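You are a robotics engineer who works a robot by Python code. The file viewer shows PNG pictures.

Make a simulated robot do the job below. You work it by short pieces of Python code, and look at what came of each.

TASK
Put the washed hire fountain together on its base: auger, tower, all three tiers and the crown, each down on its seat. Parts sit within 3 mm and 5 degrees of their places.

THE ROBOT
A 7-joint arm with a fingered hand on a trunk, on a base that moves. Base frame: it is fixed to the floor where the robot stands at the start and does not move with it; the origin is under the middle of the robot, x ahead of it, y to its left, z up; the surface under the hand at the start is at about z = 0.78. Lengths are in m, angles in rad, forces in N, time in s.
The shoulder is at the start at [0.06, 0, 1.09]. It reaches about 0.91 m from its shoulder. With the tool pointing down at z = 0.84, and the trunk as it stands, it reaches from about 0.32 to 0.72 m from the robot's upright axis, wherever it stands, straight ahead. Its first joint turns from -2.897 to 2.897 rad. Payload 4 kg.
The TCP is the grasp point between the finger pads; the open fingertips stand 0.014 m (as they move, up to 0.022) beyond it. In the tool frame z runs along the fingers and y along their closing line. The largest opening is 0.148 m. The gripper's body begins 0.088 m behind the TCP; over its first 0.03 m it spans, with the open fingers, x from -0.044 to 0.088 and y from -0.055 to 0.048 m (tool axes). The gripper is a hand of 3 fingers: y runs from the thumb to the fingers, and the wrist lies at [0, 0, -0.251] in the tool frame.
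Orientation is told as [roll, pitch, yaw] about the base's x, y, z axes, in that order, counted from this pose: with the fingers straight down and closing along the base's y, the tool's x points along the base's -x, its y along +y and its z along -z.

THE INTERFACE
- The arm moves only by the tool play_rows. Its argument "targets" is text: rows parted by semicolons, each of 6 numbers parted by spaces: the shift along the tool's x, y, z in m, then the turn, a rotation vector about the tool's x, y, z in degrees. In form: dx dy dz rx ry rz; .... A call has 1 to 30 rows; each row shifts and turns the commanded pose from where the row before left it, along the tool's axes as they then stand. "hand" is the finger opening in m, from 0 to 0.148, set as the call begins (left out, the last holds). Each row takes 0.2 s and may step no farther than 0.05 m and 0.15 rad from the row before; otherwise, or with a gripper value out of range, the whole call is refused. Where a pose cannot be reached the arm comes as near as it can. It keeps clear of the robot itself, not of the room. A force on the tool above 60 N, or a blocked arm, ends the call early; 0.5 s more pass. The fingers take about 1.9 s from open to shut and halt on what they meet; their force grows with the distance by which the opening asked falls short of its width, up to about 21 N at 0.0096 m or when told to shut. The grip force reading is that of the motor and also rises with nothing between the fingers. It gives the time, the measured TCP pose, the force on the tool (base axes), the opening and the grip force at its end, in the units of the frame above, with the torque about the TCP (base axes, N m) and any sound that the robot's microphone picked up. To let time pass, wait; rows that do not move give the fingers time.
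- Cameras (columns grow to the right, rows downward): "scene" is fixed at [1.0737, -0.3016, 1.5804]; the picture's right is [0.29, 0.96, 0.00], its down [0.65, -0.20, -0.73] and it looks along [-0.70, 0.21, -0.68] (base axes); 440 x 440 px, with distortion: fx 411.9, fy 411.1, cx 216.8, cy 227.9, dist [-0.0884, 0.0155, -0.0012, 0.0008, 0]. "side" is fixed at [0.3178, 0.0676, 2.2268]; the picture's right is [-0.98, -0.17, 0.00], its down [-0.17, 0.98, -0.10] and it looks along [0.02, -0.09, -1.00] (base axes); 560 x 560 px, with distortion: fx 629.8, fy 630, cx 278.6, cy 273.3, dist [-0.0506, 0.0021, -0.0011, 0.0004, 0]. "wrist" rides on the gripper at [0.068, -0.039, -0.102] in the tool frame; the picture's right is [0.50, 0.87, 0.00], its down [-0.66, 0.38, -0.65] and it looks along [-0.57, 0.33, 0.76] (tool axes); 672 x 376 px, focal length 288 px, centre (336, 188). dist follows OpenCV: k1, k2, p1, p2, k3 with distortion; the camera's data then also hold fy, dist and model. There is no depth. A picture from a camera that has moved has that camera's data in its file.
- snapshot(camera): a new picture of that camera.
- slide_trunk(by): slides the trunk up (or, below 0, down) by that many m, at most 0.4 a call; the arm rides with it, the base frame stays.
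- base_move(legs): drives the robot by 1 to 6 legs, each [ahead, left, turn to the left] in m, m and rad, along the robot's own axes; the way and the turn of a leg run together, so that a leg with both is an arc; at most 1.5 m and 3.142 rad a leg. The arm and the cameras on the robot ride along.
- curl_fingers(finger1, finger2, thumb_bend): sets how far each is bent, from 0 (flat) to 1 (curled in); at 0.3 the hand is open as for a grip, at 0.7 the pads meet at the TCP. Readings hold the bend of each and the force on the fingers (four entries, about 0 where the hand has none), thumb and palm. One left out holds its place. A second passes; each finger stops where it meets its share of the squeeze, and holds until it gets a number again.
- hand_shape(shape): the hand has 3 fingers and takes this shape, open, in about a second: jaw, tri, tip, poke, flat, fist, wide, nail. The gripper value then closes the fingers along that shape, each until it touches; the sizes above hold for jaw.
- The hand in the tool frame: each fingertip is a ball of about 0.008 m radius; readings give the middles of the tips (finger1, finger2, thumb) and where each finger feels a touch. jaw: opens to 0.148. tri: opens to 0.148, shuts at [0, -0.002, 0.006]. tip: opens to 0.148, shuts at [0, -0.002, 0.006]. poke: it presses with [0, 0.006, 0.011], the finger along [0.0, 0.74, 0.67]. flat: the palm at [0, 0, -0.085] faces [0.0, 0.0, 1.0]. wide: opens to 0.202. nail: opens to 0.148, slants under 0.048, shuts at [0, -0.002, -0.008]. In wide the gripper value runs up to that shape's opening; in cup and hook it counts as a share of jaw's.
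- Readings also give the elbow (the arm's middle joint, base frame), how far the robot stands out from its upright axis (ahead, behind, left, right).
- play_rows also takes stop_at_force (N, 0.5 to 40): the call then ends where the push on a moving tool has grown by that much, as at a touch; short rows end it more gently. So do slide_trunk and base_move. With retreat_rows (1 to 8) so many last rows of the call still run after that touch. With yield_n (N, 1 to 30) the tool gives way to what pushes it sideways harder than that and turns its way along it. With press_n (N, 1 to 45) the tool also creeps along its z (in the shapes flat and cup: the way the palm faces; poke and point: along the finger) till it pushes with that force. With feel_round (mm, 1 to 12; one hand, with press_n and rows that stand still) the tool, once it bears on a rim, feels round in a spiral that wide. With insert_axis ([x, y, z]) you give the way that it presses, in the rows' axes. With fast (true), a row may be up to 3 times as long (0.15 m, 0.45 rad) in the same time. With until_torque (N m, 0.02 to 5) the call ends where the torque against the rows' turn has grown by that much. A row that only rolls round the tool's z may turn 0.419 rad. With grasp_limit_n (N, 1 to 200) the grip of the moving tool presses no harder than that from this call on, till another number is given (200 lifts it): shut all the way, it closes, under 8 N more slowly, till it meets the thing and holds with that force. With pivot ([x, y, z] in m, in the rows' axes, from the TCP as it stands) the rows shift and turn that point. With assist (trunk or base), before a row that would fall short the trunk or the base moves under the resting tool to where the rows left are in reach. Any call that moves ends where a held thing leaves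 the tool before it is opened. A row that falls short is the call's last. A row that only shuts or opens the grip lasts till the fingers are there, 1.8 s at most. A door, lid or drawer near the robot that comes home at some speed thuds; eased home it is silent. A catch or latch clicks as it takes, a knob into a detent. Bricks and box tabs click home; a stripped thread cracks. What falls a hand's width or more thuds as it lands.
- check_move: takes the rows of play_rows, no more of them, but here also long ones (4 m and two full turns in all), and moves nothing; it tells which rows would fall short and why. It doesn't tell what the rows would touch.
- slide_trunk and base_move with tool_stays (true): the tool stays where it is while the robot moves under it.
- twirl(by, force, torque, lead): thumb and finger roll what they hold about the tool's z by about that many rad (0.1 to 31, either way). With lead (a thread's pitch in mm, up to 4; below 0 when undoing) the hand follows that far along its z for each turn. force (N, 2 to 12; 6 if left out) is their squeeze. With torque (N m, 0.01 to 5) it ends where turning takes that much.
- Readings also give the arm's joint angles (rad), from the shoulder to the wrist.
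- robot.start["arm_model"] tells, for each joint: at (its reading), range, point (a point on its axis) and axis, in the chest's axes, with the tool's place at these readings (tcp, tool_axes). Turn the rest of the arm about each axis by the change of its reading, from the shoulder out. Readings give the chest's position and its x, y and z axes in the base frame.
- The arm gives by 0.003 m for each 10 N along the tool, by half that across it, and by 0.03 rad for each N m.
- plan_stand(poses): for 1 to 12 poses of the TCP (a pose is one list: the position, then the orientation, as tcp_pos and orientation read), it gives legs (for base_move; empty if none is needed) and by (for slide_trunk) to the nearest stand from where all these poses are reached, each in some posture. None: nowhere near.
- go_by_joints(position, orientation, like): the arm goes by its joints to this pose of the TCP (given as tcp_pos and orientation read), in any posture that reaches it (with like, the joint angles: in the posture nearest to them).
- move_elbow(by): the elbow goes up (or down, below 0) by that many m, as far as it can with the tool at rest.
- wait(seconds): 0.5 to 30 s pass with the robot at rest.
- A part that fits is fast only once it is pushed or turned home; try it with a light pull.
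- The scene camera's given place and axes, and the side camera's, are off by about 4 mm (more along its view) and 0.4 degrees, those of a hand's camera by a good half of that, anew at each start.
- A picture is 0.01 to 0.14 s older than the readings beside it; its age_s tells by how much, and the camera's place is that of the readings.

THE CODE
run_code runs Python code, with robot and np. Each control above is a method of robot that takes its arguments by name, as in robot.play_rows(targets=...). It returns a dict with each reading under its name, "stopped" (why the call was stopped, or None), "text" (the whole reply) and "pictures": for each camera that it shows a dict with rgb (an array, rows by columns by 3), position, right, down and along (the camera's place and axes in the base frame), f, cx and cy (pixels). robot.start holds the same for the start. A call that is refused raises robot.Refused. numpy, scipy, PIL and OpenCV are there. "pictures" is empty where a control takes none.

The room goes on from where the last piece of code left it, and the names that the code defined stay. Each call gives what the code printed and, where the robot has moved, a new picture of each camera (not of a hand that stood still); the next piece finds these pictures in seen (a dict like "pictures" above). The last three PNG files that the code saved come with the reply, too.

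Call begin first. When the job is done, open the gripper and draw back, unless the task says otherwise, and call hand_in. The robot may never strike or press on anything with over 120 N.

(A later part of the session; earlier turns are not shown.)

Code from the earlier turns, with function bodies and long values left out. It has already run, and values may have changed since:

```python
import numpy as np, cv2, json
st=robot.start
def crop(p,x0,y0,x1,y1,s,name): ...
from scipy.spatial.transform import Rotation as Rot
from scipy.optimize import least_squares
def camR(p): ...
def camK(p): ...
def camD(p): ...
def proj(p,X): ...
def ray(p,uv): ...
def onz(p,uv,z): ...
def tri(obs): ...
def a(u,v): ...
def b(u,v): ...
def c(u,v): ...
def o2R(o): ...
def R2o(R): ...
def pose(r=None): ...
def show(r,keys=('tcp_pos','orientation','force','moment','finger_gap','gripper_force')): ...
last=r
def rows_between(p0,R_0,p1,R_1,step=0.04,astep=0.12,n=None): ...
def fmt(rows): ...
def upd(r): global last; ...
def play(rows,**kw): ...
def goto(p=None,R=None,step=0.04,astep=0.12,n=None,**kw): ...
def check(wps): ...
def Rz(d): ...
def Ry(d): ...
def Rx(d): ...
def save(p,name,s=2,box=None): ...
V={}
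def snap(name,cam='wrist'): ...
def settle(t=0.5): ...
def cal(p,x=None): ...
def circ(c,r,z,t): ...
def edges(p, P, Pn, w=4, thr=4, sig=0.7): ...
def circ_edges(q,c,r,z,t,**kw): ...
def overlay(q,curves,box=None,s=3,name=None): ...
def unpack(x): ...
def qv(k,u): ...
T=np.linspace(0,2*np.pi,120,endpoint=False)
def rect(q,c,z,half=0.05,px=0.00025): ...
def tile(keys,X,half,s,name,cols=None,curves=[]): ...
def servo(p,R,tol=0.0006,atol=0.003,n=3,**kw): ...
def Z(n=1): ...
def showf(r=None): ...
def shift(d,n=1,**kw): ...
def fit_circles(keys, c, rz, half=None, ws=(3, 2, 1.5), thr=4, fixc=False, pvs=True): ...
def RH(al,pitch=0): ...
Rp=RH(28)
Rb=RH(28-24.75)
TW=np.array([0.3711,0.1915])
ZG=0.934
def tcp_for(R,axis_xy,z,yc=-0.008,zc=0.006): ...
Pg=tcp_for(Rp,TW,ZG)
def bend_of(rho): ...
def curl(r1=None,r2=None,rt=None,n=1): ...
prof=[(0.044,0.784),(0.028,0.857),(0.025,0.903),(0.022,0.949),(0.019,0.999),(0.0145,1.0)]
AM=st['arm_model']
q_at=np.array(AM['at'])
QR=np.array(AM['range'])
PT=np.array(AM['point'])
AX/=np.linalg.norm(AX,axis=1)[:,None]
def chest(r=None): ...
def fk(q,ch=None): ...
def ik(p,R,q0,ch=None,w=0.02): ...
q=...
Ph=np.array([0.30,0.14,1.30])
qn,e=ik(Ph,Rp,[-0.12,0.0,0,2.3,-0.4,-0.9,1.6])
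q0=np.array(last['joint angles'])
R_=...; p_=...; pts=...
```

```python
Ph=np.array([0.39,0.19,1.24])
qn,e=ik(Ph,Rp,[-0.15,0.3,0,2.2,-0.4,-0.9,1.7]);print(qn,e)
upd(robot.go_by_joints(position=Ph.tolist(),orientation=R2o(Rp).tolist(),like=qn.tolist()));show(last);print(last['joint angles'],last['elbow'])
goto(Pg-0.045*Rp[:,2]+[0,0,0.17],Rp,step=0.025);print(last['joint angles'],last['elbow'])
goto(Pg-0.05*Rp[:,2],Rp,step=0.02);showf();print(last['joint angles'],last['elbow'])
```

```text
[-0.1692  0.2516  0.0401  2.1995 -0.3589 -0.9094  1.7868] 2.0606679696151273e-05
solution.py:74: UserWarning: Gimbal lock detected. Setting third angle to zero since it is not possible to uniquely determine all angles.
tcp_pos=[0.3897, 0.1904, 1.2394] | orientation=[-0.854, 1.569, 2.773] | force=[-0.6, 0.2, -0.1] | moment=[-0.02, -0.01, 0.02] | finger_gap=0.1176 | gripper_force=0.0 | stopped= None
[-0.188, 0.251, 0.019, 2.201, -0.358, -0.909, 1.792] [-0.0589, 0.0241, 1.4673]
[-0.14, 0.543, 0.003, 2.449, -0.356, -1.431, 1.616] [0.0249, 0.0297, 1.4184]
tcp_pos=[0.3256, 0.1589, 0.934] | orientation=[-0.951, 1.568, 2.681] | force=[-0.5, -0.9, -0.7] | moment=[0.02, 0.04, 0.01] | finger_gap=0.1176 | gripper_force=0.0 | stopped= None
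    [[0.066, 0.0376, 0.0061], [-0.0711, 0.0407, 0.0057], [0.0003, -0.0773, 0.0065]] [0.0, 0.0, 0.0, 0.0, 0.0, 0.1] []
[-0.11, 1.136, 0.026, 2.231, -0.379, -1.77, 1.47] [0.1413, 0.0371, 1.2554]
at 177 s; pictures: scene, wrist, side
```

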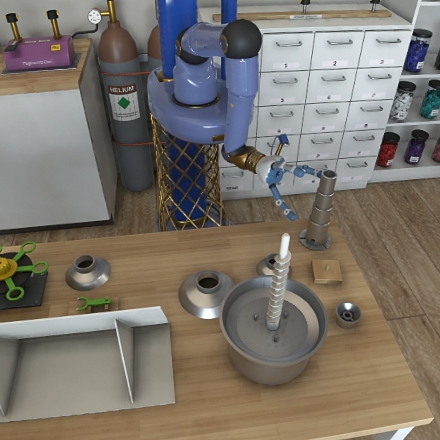

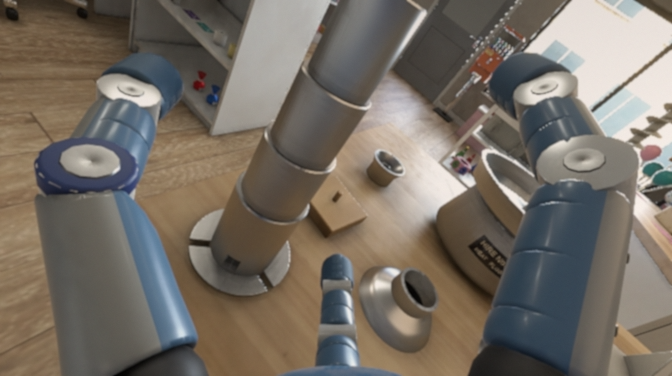

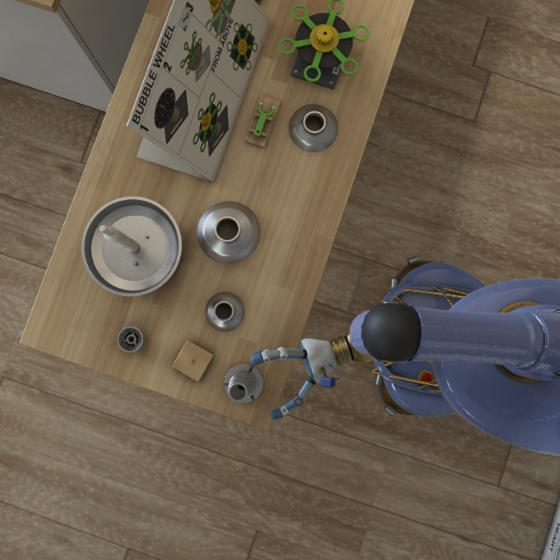

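```python
import warnings;warnings.filterwarnings('ignore')
goto(Pg,Rp,step=0.01);servo(Pg,Rp);showf()
snap('m1')
curl(0.05,0.062,0.046,2);showf()
curl(0.042,0.054,0.0405,1);showf()
snap('m2');snap('m2t','side');snap('m2s','scene')
p0,R_=pose();print('tower in tool',R_.T@(np.r_[TW,ZG]-p0))
tips=[p0+R_@np.array(t) for t in last['fingertips']]
def ball(c,r=0.008,q=None):
    d=c-q['position'];d/=np.linalg.norm(d);e1=np.cross(d,[0.3,0.2,1]);e1/=np.linalg.norm(e1);e2=np.cross(d,e1)
    return c+r*(np.cos(T[::3])[:,None]*e1+np.sin(T[::3])[:,None]*e2)
q=cal(V['m2'])
overlay(q,[circ(TW,r_,z_,T[::2]) for r_,z_ in prof]+[ball(t,q=q) for t in tips],box=(120,0,560,376),s=3,name='a.png')
tile(['m2t'],[TW[0],TW[1],0.93],40,10,'b.png');
```

```text
tcp_pos=[0.3693, 0.1823, 0.9343] | orientation=[-0.91, 1.566, 2.715] | force=[-0.2, -0.1, 0.7] | moment=[-0.01, 0.0, 0.02] | finger_gap=0.1176 | gripper_force=0.0 | stopped= None
    [[0.066, 0.0376, 0.0061], [-0.0711, 0.0407, 0.0057], [0.0003, -0.0773, 0.0065]] [0.0, 0.1, 0.0, 0.1, 0.0, 0.0] [('mean force', [0.43, -0.25, -0.17])]
tcp_pos=[0.3693, 0.1823, 0.9344] | orientation=[-0.923, 1.567, 2.702] | force=[-0.6, -0.6, 0.3] | moment=[-0.02, -0.02, -0.01] | finger_gap=0.0698 | gripper_force=0.1 | stopped= None
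    [[0.0443, 0.0262, 0.0056], [-0.0549, 0.0319, 0.0058], [0.0, -0.047, 0.0062]] [0.1, 0.0, 0.0, 0.0, 0.0, 0.0] [('mean force', [0.11, 0.07, -0.07])]
tcp_pos=[0.3693, 0.1823, 0.9344] | orientation=[-0.912, 1.568, 2.716] | force=[-0.2, 0.3, 0.1] | moment=[0.01, 0.0, 0.0] | finger_gap=0.0581 | gripper_force=0.1 | stopped= None
    [[0.0384, 0.0218, 0.0059], [-0.047, 0.0269, 0.0056], [-0.001, -0.0406, 0.0063]] [0.1, 0.0, 0.0, 0.1, 0.0, 0.0] [('mean force', [-0.08, -0.08, -0.04])]
tower in tool [-0.0004 -0.0073  0.0059]
at 185 s; pictures: scene, wrist, side, a.png, b.png
```

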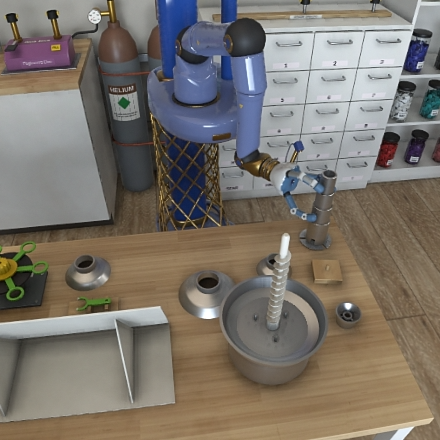

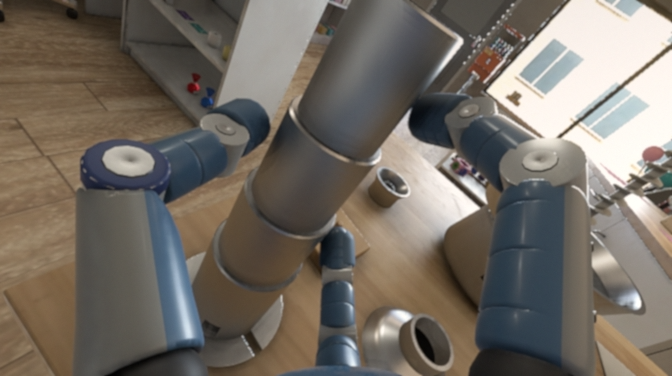

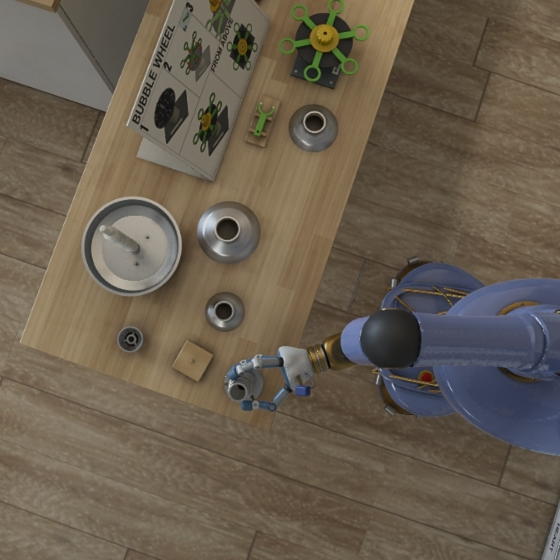

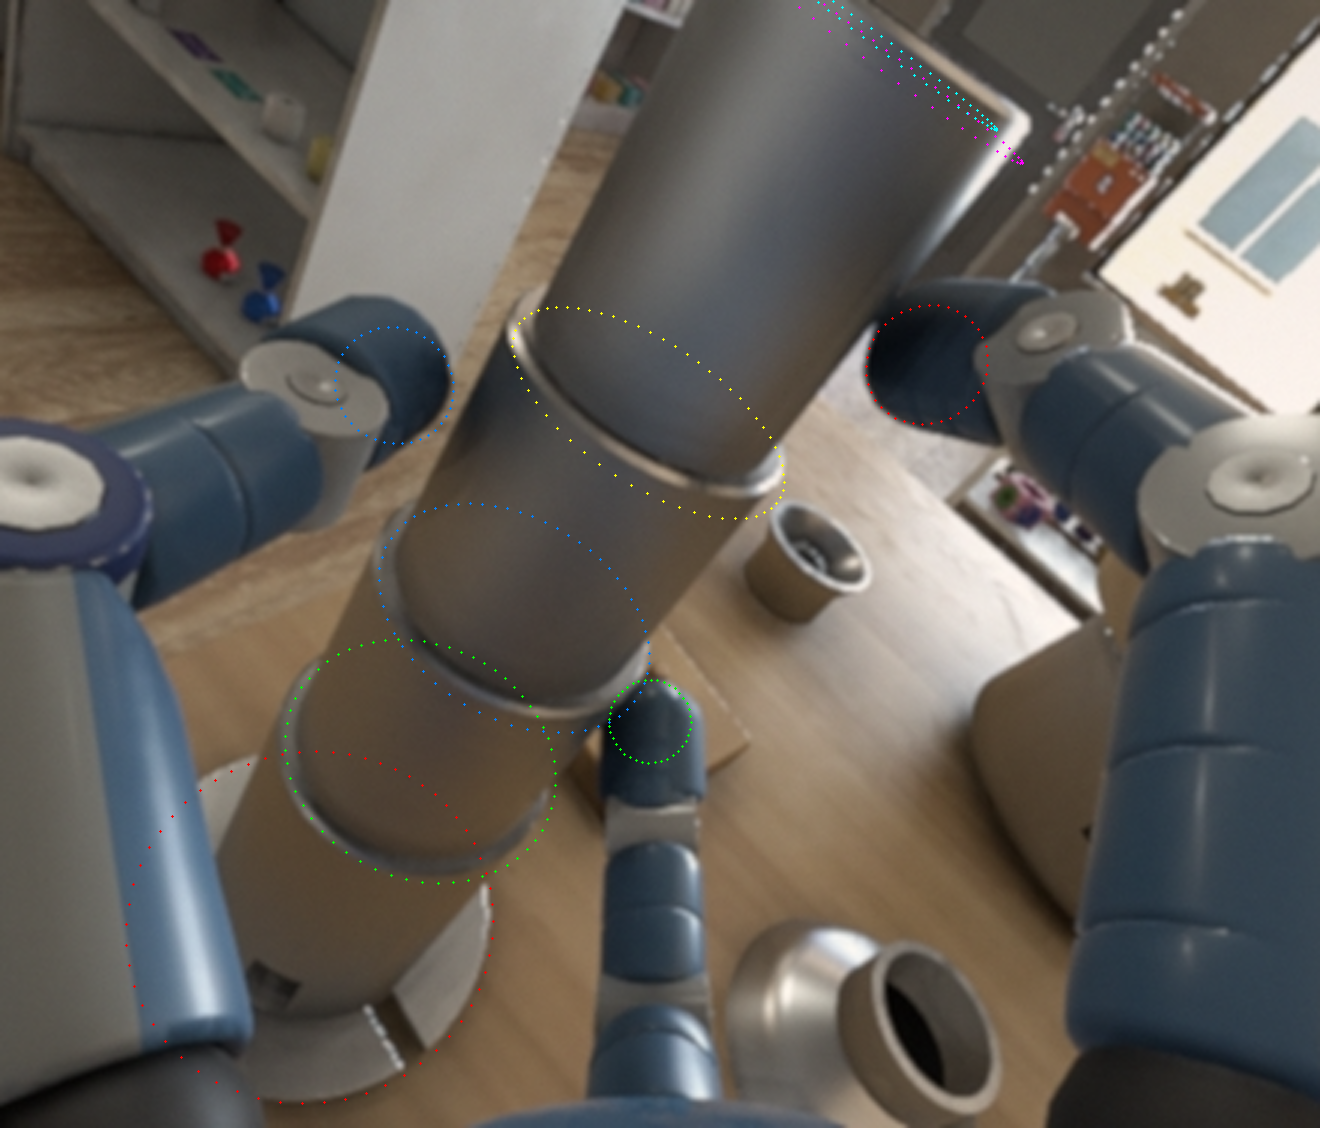

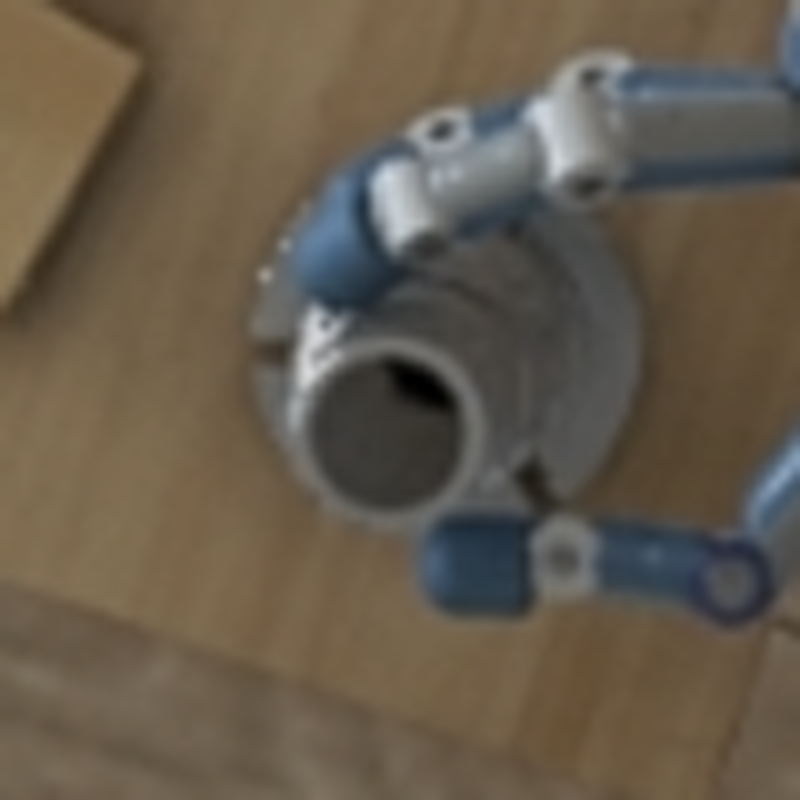

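```python
r1,r2,rt=0.042,0.054,0.0405
for i in range(7):
    ff=last['finger forces'];f1,f2,ft=ff[0],ff[1],ff[4]
    touch=[f1>0.8,f2>0.8,ft>0.8]
    if all(touch) or not any(touch): r1-=0.002;r2-=0.002;rt-=0.0012
    else:
        if not touch[0]: r1-=0.0015
        if not touch[1]: r2-=0.0015
        if not touch[2]: rt-=0.001
    curl(r1,r2,rt);print(round(r1,4),round(r2,4),round(rt,4),last['fingertips'],last['finger forces'],last['mean force'],last.get('touch'))
    if last['finger forces'][4]>14: break
snap('m3')
def flick(k1,k2,name,box=None,s=2):
    a_=V[k1]['rgb'].mean(2);b_=V[k2]['rgb'].mean(2);im=np.dstack([a_,b_,b_]).astype('u1')
    save({'rgb':im},name,s,box)
flick('m2','m3','a.png',(120,0,560,376),3)
```

```text
0.04 0.052 0.0393 [[0.0361, 0.0209, 0.0054], [-0.0453, 0.0261, 0.007], [0.0, -0.0393, 0.0062]] [0.0, 0.0, 0.0, 0.0, 0.0, 0.2] [0.05, -0.26, 0.28] None
0.038 0.05 0.0381 [[0.0336, 0.0202, 0.0064], [-0.0444, 0.026, 0.0062], [0.0, -0.0393, 0.0062]] [0.0, 0.0, 0.1, 0.0, 0.0, 0.0] [-0.02, 0.33, -0.27] None
0.036 0.048 0.0369 [[0.032, 0.0187, 0.0073], [-0.0422, 0.0251, 0.0061], [-0.0005, -0.0385, 0.0054]] [0.0, 0.0, 0.0, 0.0, 0.3, 0.1] [-0.16, 0.19, -0.1] [None, None, [-0.0002, -0.03, 0.0064]]
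0.034 0.046 0.0357 [[0.0301, 0.0149, 0.0058], [-0.0397, 0.0224, 0.0053], [-0.0005, -0.0377, 0.0047]] [0.9, 0.9, 0.0, 0.0, 1.1, 0.0] [0.12, 0.34, 0.25] [[0.0299, 0.0081, 0.0063], [-0.0391, 0.0151, 0.0047], [-0.0002, -0.0301, 0.0049]]
0.032 0.044 0.0345 [[0.0325, 0.0114, 0.0049], [-0.0417, 0.0166, 0.004], [-0.0001, -0.0422, 0.0037]] [0.6, 1.2, 0.0, 0.0, 0.8, 0.0] [0.09, -0.1, 0.02] [[0.0319, 0.0039, 0.0047], [-0.0411, 0.0101, 0.0028], [0.0004, -0.0352, 0.0024]]
0.0305 0.044 0.0335 [[0.0274, 0.0174, 0.0069], [-0.0391, 0.0234, 0.0058], [-0.0004, -0.038, 0.0068]] [0.1, 0.1, 0.0, 0.1, 1.2, 0.0] [-0.46, 0.4, 0.32] [None, None, [0.0, -0.0318, 0.0072]]
0.029 0.0425 0.0335 [[0.0253, 0.0128, 0.0057], [-0.0382, 0.0194, 0.0061], [0.0002, -0.038, 0.0056]] [6.5, 5.2, 0.0, 0.0, 11.3, 0.1] [-0.09, 0.22, 0.03] [[0.0262, 0.0069, 0.0058], [-0.0371, 0.0129, 0.006], [-0.0002, -0.033, 0.0063]]
at 194 s; pictures: scene, wrist, side, a.png
```

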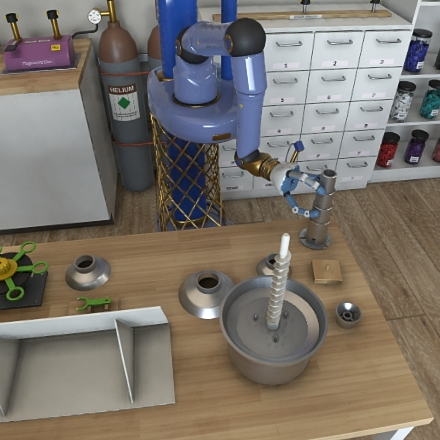

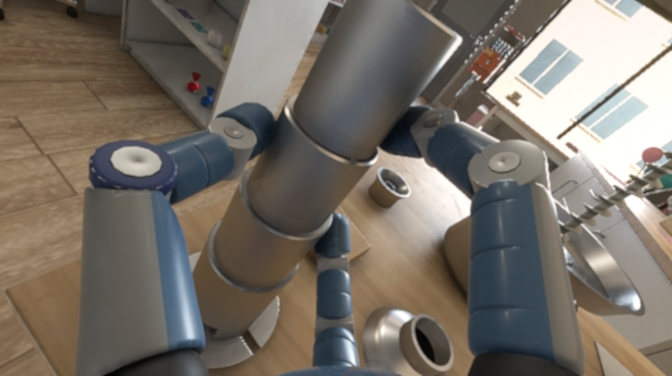

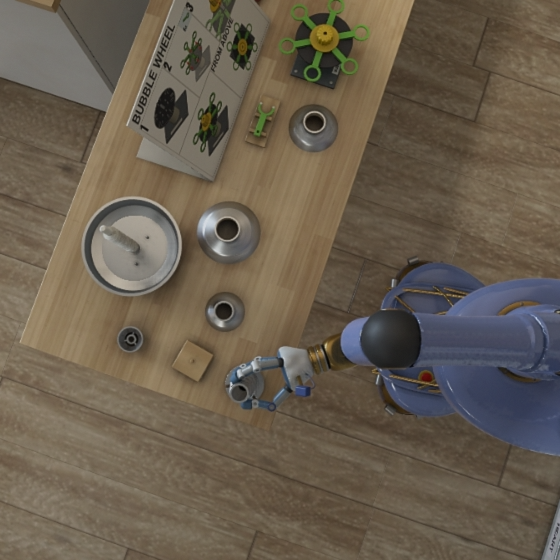

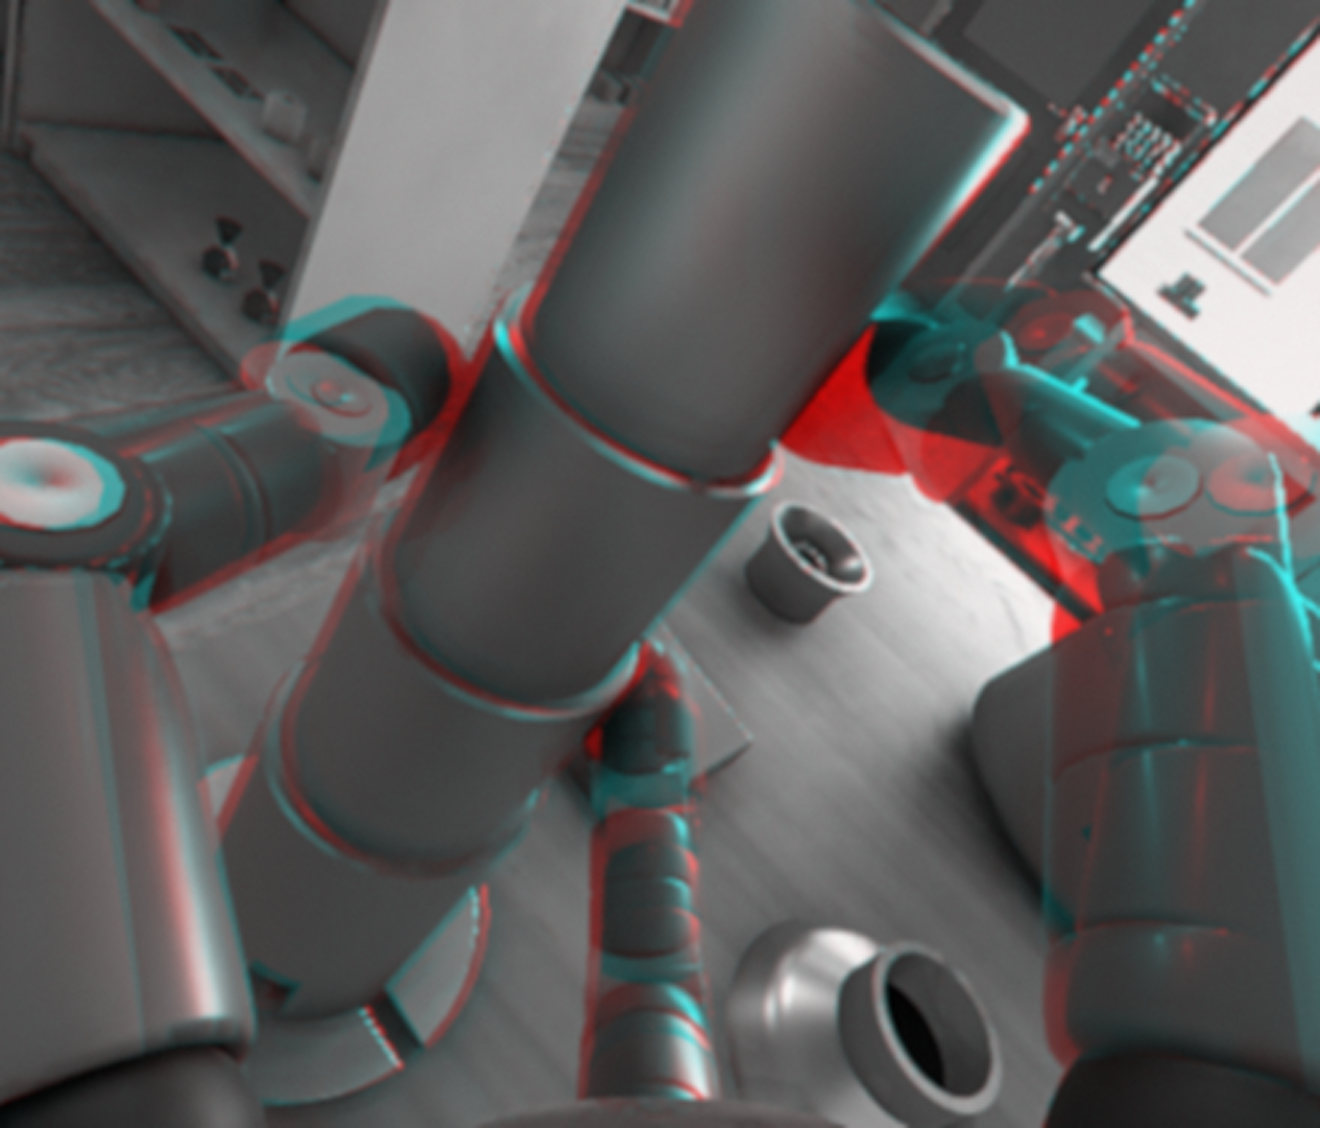

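```python
settle(1.5);showf();snap('m4')
shift([0,0,0.003],3);settle(1);showf()
shift([0,0,0.008],4);settle(1.5);showf();snap('m5')
flick('m4','m5','a.png',(120,0,560,376),3)
```

```text
tcp_pos=[0.3683, 0.1816, 0.9349] | orientation=[0.1, 1.568, -2.557] | force=[0.4, 0.5, 0.4] | moment=[-0.13, 0.0, 0.0] | finger_gap=0.0419 | gripper_force=11.6 | stopped= None
    [[0.0253, 0.0128, 0.0057], [-0.0382, 0.0194, 0.0061], [0.0002, -0.038, 0.0056]] [6.6, 5.1, 0.0, 0.0, 11.4, 0.1] [('mean force', [0.08, -0.06, 0.26]), ('touch', [[0.0263, 0.0075, 0.006], [-0.0371, 0.0133, 0.0057], [0.0002, -0.0319, 0.0057]])]
tcp_pos=[0.3699, 0.1818, 0.9365] | orientation=[-0.513, 1.568, 3.113] | force=[0.0, 0.7, -3.3] | moment=[-0.05, 0.0, 0.02] | finger_gap=0.042 | gripper_force=11.7 | stopped= None
    [[0.0255, 0.0132, 0.0063], [-0.0393, 0.0167, 0.006], [0.0002, -0.038, 0.0056]] [7.4, 4.2, 0.0, 0.0, 11.6, 0.0] [('mean force', [0.13, -0.05, -3.33]), ('touch', [[0.0254, 0.006, 0.0056], [-0.0388, 0.0105, 0.0061], [-0.0004, -0.0333, 0.0061]])]
tcp_pos=[0.3702, 0.1814, 0.9463] | orientation=[-0.511, 1.568, 3.113] | force=[-0.1, 0.2, -4.0] | moment=[0.0, 0.0, 0.04] | finger_gap=0.042 | gripper_force=11.7 | stopped= None
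    [[0.0255, 0.0132, 0.0063], [-0.0393, 0.0167, 0.006], [0.0002, -0.038, 0.0056]] [7.4, 4.3, 0.1, 0.0, 11.6, 0.0] [('mean force', [0.14, -0.12, -3.24]), ('touch', [[0.0241, 0.0069, 0.0057], [-0.0387, 0.0118, 0.0059], [-0.0004, -0.0326, 0.006]])]
at 200 s; pictures: scene, wrist, side, a.png
```

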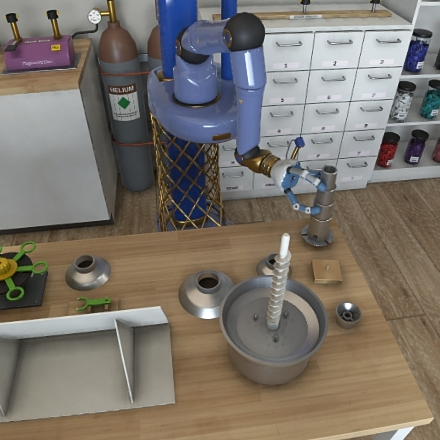

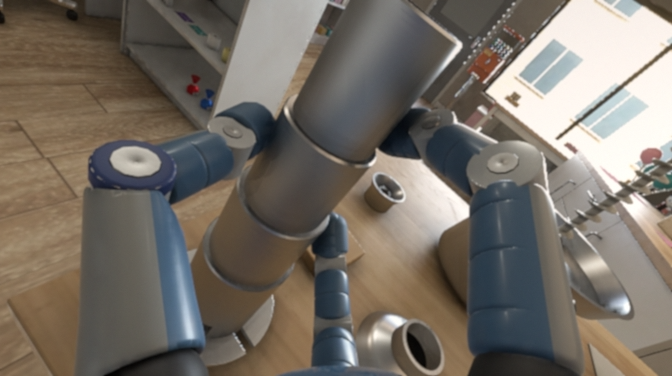

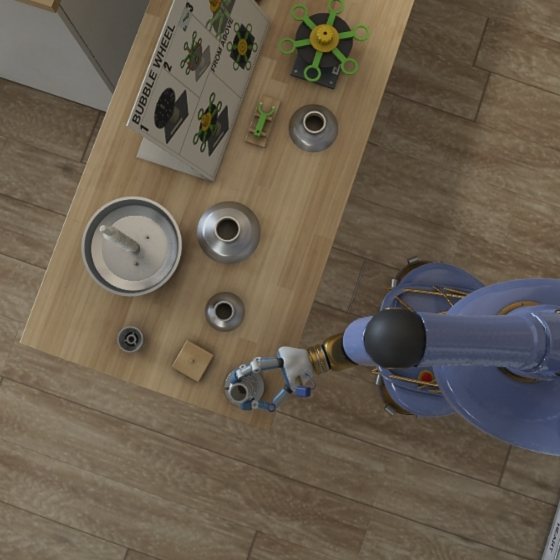

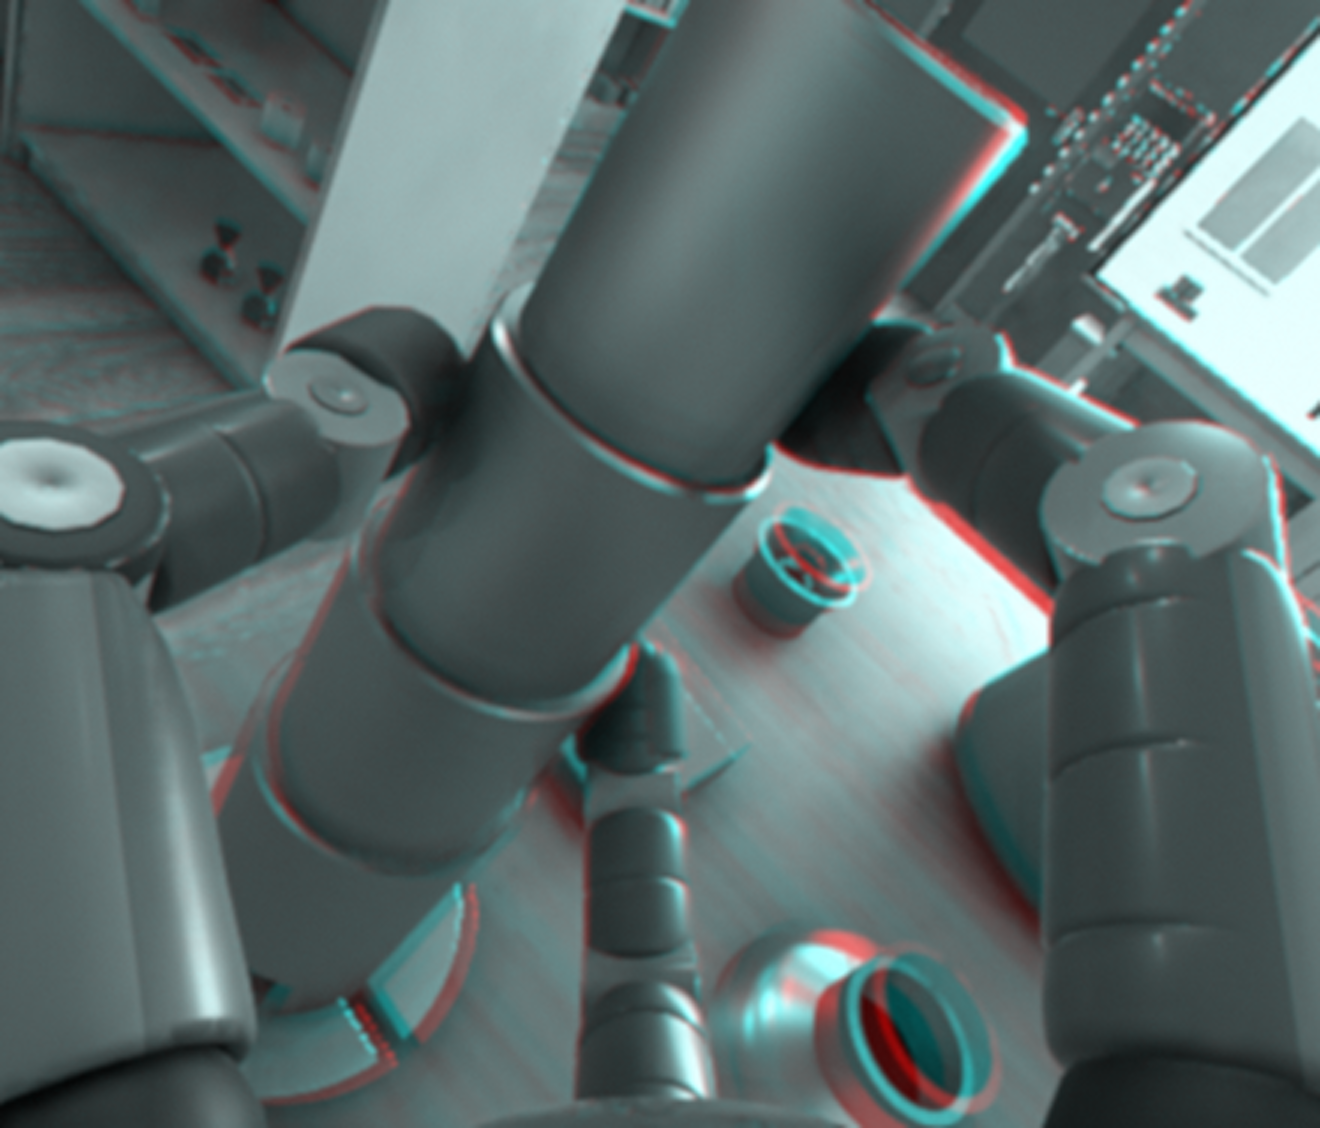

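```python
CP_T=V['w1']['Rt'].T@(V['w1']['position']-V['w1']['tcp']);
vs=[k for k in V if V[k]['cam']=='wrist' and 'tcp' in V[k]]
CP_T=np.mean([V[k]['Rt'].T@(V[k]['position']-V[k]['tcp']) for k in vs],0);CR_T=np.mean([camR(V[k])@V[k]['Rt'] for k in vs],0)
print(CP_T,np.std([V[k]['Rt'].T@(V[k]['position']-V[k]['tcp']) for k in vs],0))
def toolcam(k):
    p=dict(V[k]);p['position']=CP_T.copy();p['right'],p['down'],p['along']=CR_T;return cal(p)
# tower model, heights from its foot
SEC=[(0.012,0.072),(0.084,0.118),(0.130,0.164),(0.176,0.216)]
RAD=np.array([0.028,0.025,0.022,0.019]);FL=np.array([0.044,0.004]);TOPH=0.222
def frame(P0,Rm): return lambda X: P0+np.asarray(X)@Rm.T
def sil(q,P0,Rm,r,h,side):
    c=Rm.T@(q['position']-P0);d=np.hypot(c[0],c[1]);a_=np.arctan2(c[1],c[0])+side*np.arccos(np.clip(r/d,-1,1))
    return P0+np.c_[np.full(len(h),r*np.cos(a_)),np.full(len(h),r*np.sin(a_)),h]@Rm.T
def tower_curves(q,P0,Rm,rad=None,fl=None):
    rad=RAD if rad is None else rad;fl=FL if fl is None else fl;C=[]
    for (h0,h1),r_ in zip(SEC,rad):
        for sd in(-1,1): C.append(sil(q,P0,Rm,r_,np.linspace(h0,h1,25),sd))
    C.append(P0+circ([0,0],fl[0],fl[1],T)@Rm.T)
    return C
q=cal(V['m2']);P0=np.r_[TW,0.78]
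overlay(q,tower_curves(q,P0,np.eye(3)),box=(120,0,560,376),s=3,name='a.png')
q=cal(V['m0']);overlay(q,tower_curves(q,P0,np.eye(3)),box=(120,0,560,376),s=3,name='b.png');
```

```text
[ 0.068  -0.0395 -0.1021] [0.0009 0.0008 0.0009]
at 200 s; pictures: a.png, b.png
```

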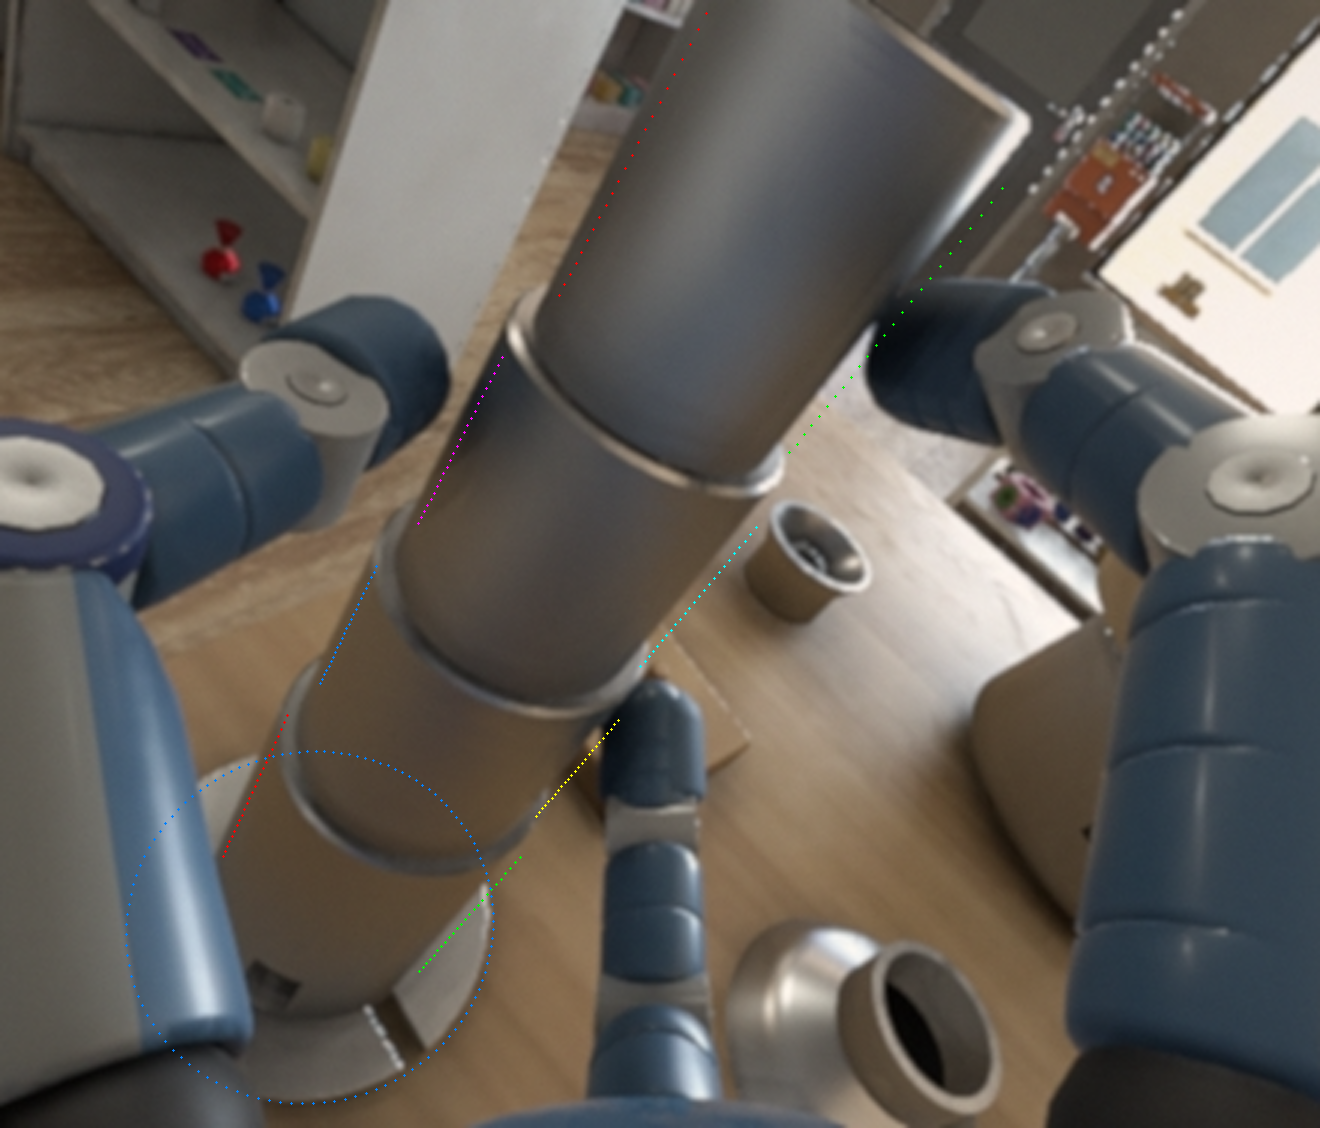

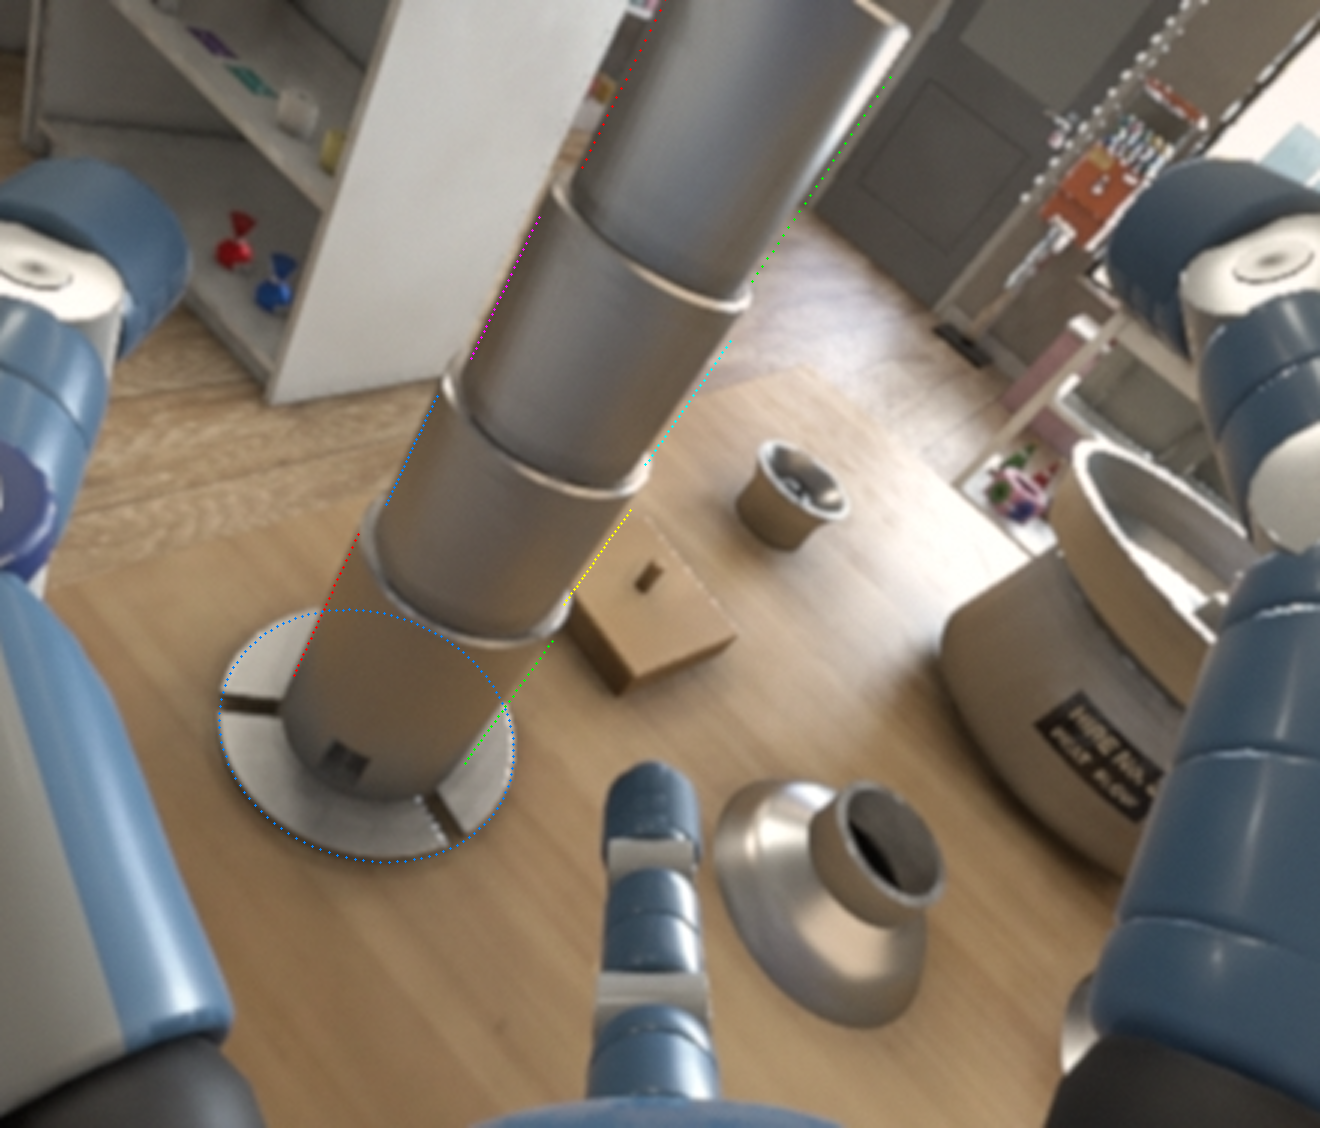

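```python
def tower_pts(q,P0,Rm,m):
    # m: rad(4), flange r,h, shoulder z(3), top z
    C=[]
    for (h0,h1),r_ in zip(SEC,m[:4]):
        for sd in(-1,1): C.append(sil(q,P0,Rm,r_,np.linspace(h0,h1,25),sd))
    c=Rm.T@(q['position']-P0);a0=np.arctan2(c[1],c[0])
    C.append(P0+circ([0,0],m[4],m[5],np.r_[a0+np.radians(np.linspace(-140,-60,25)),a0+np.radians(np.linspace(60,140,25))])@Rm.T)
    for j in range(3): C.append(P0+circ([0,0],m[j+1]+0.0005,m[6+j],a0+np.radians(np.linspace(-70,70,30)))@Rm.T)
    C.append(P0+circ([0,0],m[3]-0.001,m[9],a0+np.radians(np.linspace(-70,70,30)))@Rm.T)
    return C
def curve_obs(q,C,w,thr=4,mask=None):
    obs=[]
    for j,X in enumerate(C):
        P=proj(q,X);Tn=np.gradient(P,axis=0)
        if j==8: Tn[24]=Tn[23];Tn[25]=Tn[26]
        Tn/=np.linalg.norm(Tn,axis=1)[:,None];N=np.c_[Tn[:,1],-Tn[:,0]]
        E,ok=edges(q,P,N,w=w,thr=thr)
        if mask is not None: ok&=mask(P)
        obs.append((ok,E,N))
    return obs
def pose6(x,Pb,Rb_,piv=0.15):
    Rm=Rb_@Rot.from_rotvec(np.r_[x[3:5],0]).as_matrix();return Pb+x[:3]+(Rb_-Rm)@np.array([0,0,piv]),Rm
def wmask(P): return ~(((P[:,0]<200)&(P[:,1]>190))|(P[:,1]>368))
M=np.r_[0.0275,0.0245,0.0215,0.0185,0.0435,0.004,0.080,0.126,0.172,0.222]
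keys=['m0','m1','m2'];Qs=[cal(V[k]) for k in keys];P0=np.r_[TW,0.78]
x=np.r_[M,np.zeros(15)]
for w in (5,3,2,2):
    O=[curve_obs(q,tower_pts(q,*pose6(x[10+5*i:15+5*i],P0,np.eye(3)),x[:10]),w,mask=wmask) for i,q in enumerate(Qs)]
    def res(x):
        o=[]
        for i,q in enumerate(Qs):
            for X,(ok,E,N) in zip(tower_pts(q,*pose6(x[10+5*i:15+5*i],P0,np.eye(3)),x[:10]),O[i]): o.append((((proj(q,X)-E)*N).sum(1))[ok]/1.0)
        o.append((x[10:].reshape(-1,5)/np.r_[[.0005]*3,.001,.001]).ravel());return np.concatenate(o)
    s=least_squares(res,x,loss='cauchy',f_scale=0.5,x_scale=0.001);x=s.x
print(x[:10],x[10:].reshape(-1,5),np.median(np.abs(s.fun)))
M=x[:10].copy()
def fit_tower(k,Pb,Rb_,ws=(7,4,2.5,2),name=None):
    q=toolcam(k);x=np.zeros(5)
    for w in ws:
        O=curve_obs(q,tower_pts(q,*pose6(x,Pb,Rb_),M),w,mask=wmask)
        def res(x): return np.concatenate([(((proj(q,X)-E)*N).sum(1))[ok] for X,(ok,E,N) in zip(tower_pts(q,*pose6(x,Pb,Rb_),M),O)])
        s=least_squares(res,x,loss='cauchy',f_scale=max(0.5,w/4),x_scale=0.001);x=s.x
    P,Rm=pose6(x,Pb,Rb_)
    print(k,'foot',P,'axis',Rm[:,2],'grip pt',P+0.154*Rm[:,2],'med',np.median(np.abs(s.fun)).round(2),len(s.fun))
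    if name: overlay(q,tower_pts(q,P,Rm,M),box=(120,0,560,376),s=3,name=name)
    return P,Rm
Rt=V['m2']['Rt'];Pb=Rt.T@(P0-V['m2']['tcp']);Rb0=Rt.T
print('ref',Pb,Rb0[:,2])
Pm2,Rm2=fit_tower('m2',Pb,Rb0,name='a.png');Pm4,Rm4=fit_tower('m4',Pm2,Rm2);Pm5,Rm5=fit_tower('m5',Pm4,Rm4,name='b.png')
```

```text
[0.0276 0.0247 0.0217 0.0188 0.0439 0.0064 0.0773 0.1254 0.172  0.2228] [[ 0.      0.0012  0.0001 -0.0015 -0.    ]
 [-0.0015  0.0017 -0.0001 -0.0001 -0.    ]
 [-0.0015  0.0016 -0.0001  0.0001  0.    ]] 0.2031237244293443
ref [-0.1544 -0.007   0.0062] [ 1.     -0.0022 -0.0017]
m2 foot [-0.1549 -0.0093  0.006 ] axis [ 1.     -0.0039 -0.0033] grip pt [-0.0009 -0.0099  0.0055] med 0.2 270
m4 foot [-0.1546 -0.0125  0.005 ] axis [ 1.      0.0033 -0.008 ] grip pt [-0.0006 -0.012   0.0037] med 0.26 252
m5 foot [-0.1551 -0.0167  0.006 ] axis [ 0.9995  0.0273 -0.0144] grip pt [-0.0012 -0.0125  0.0038] med 0.24 250
at 200 s; pictures: a.png, b.png
```

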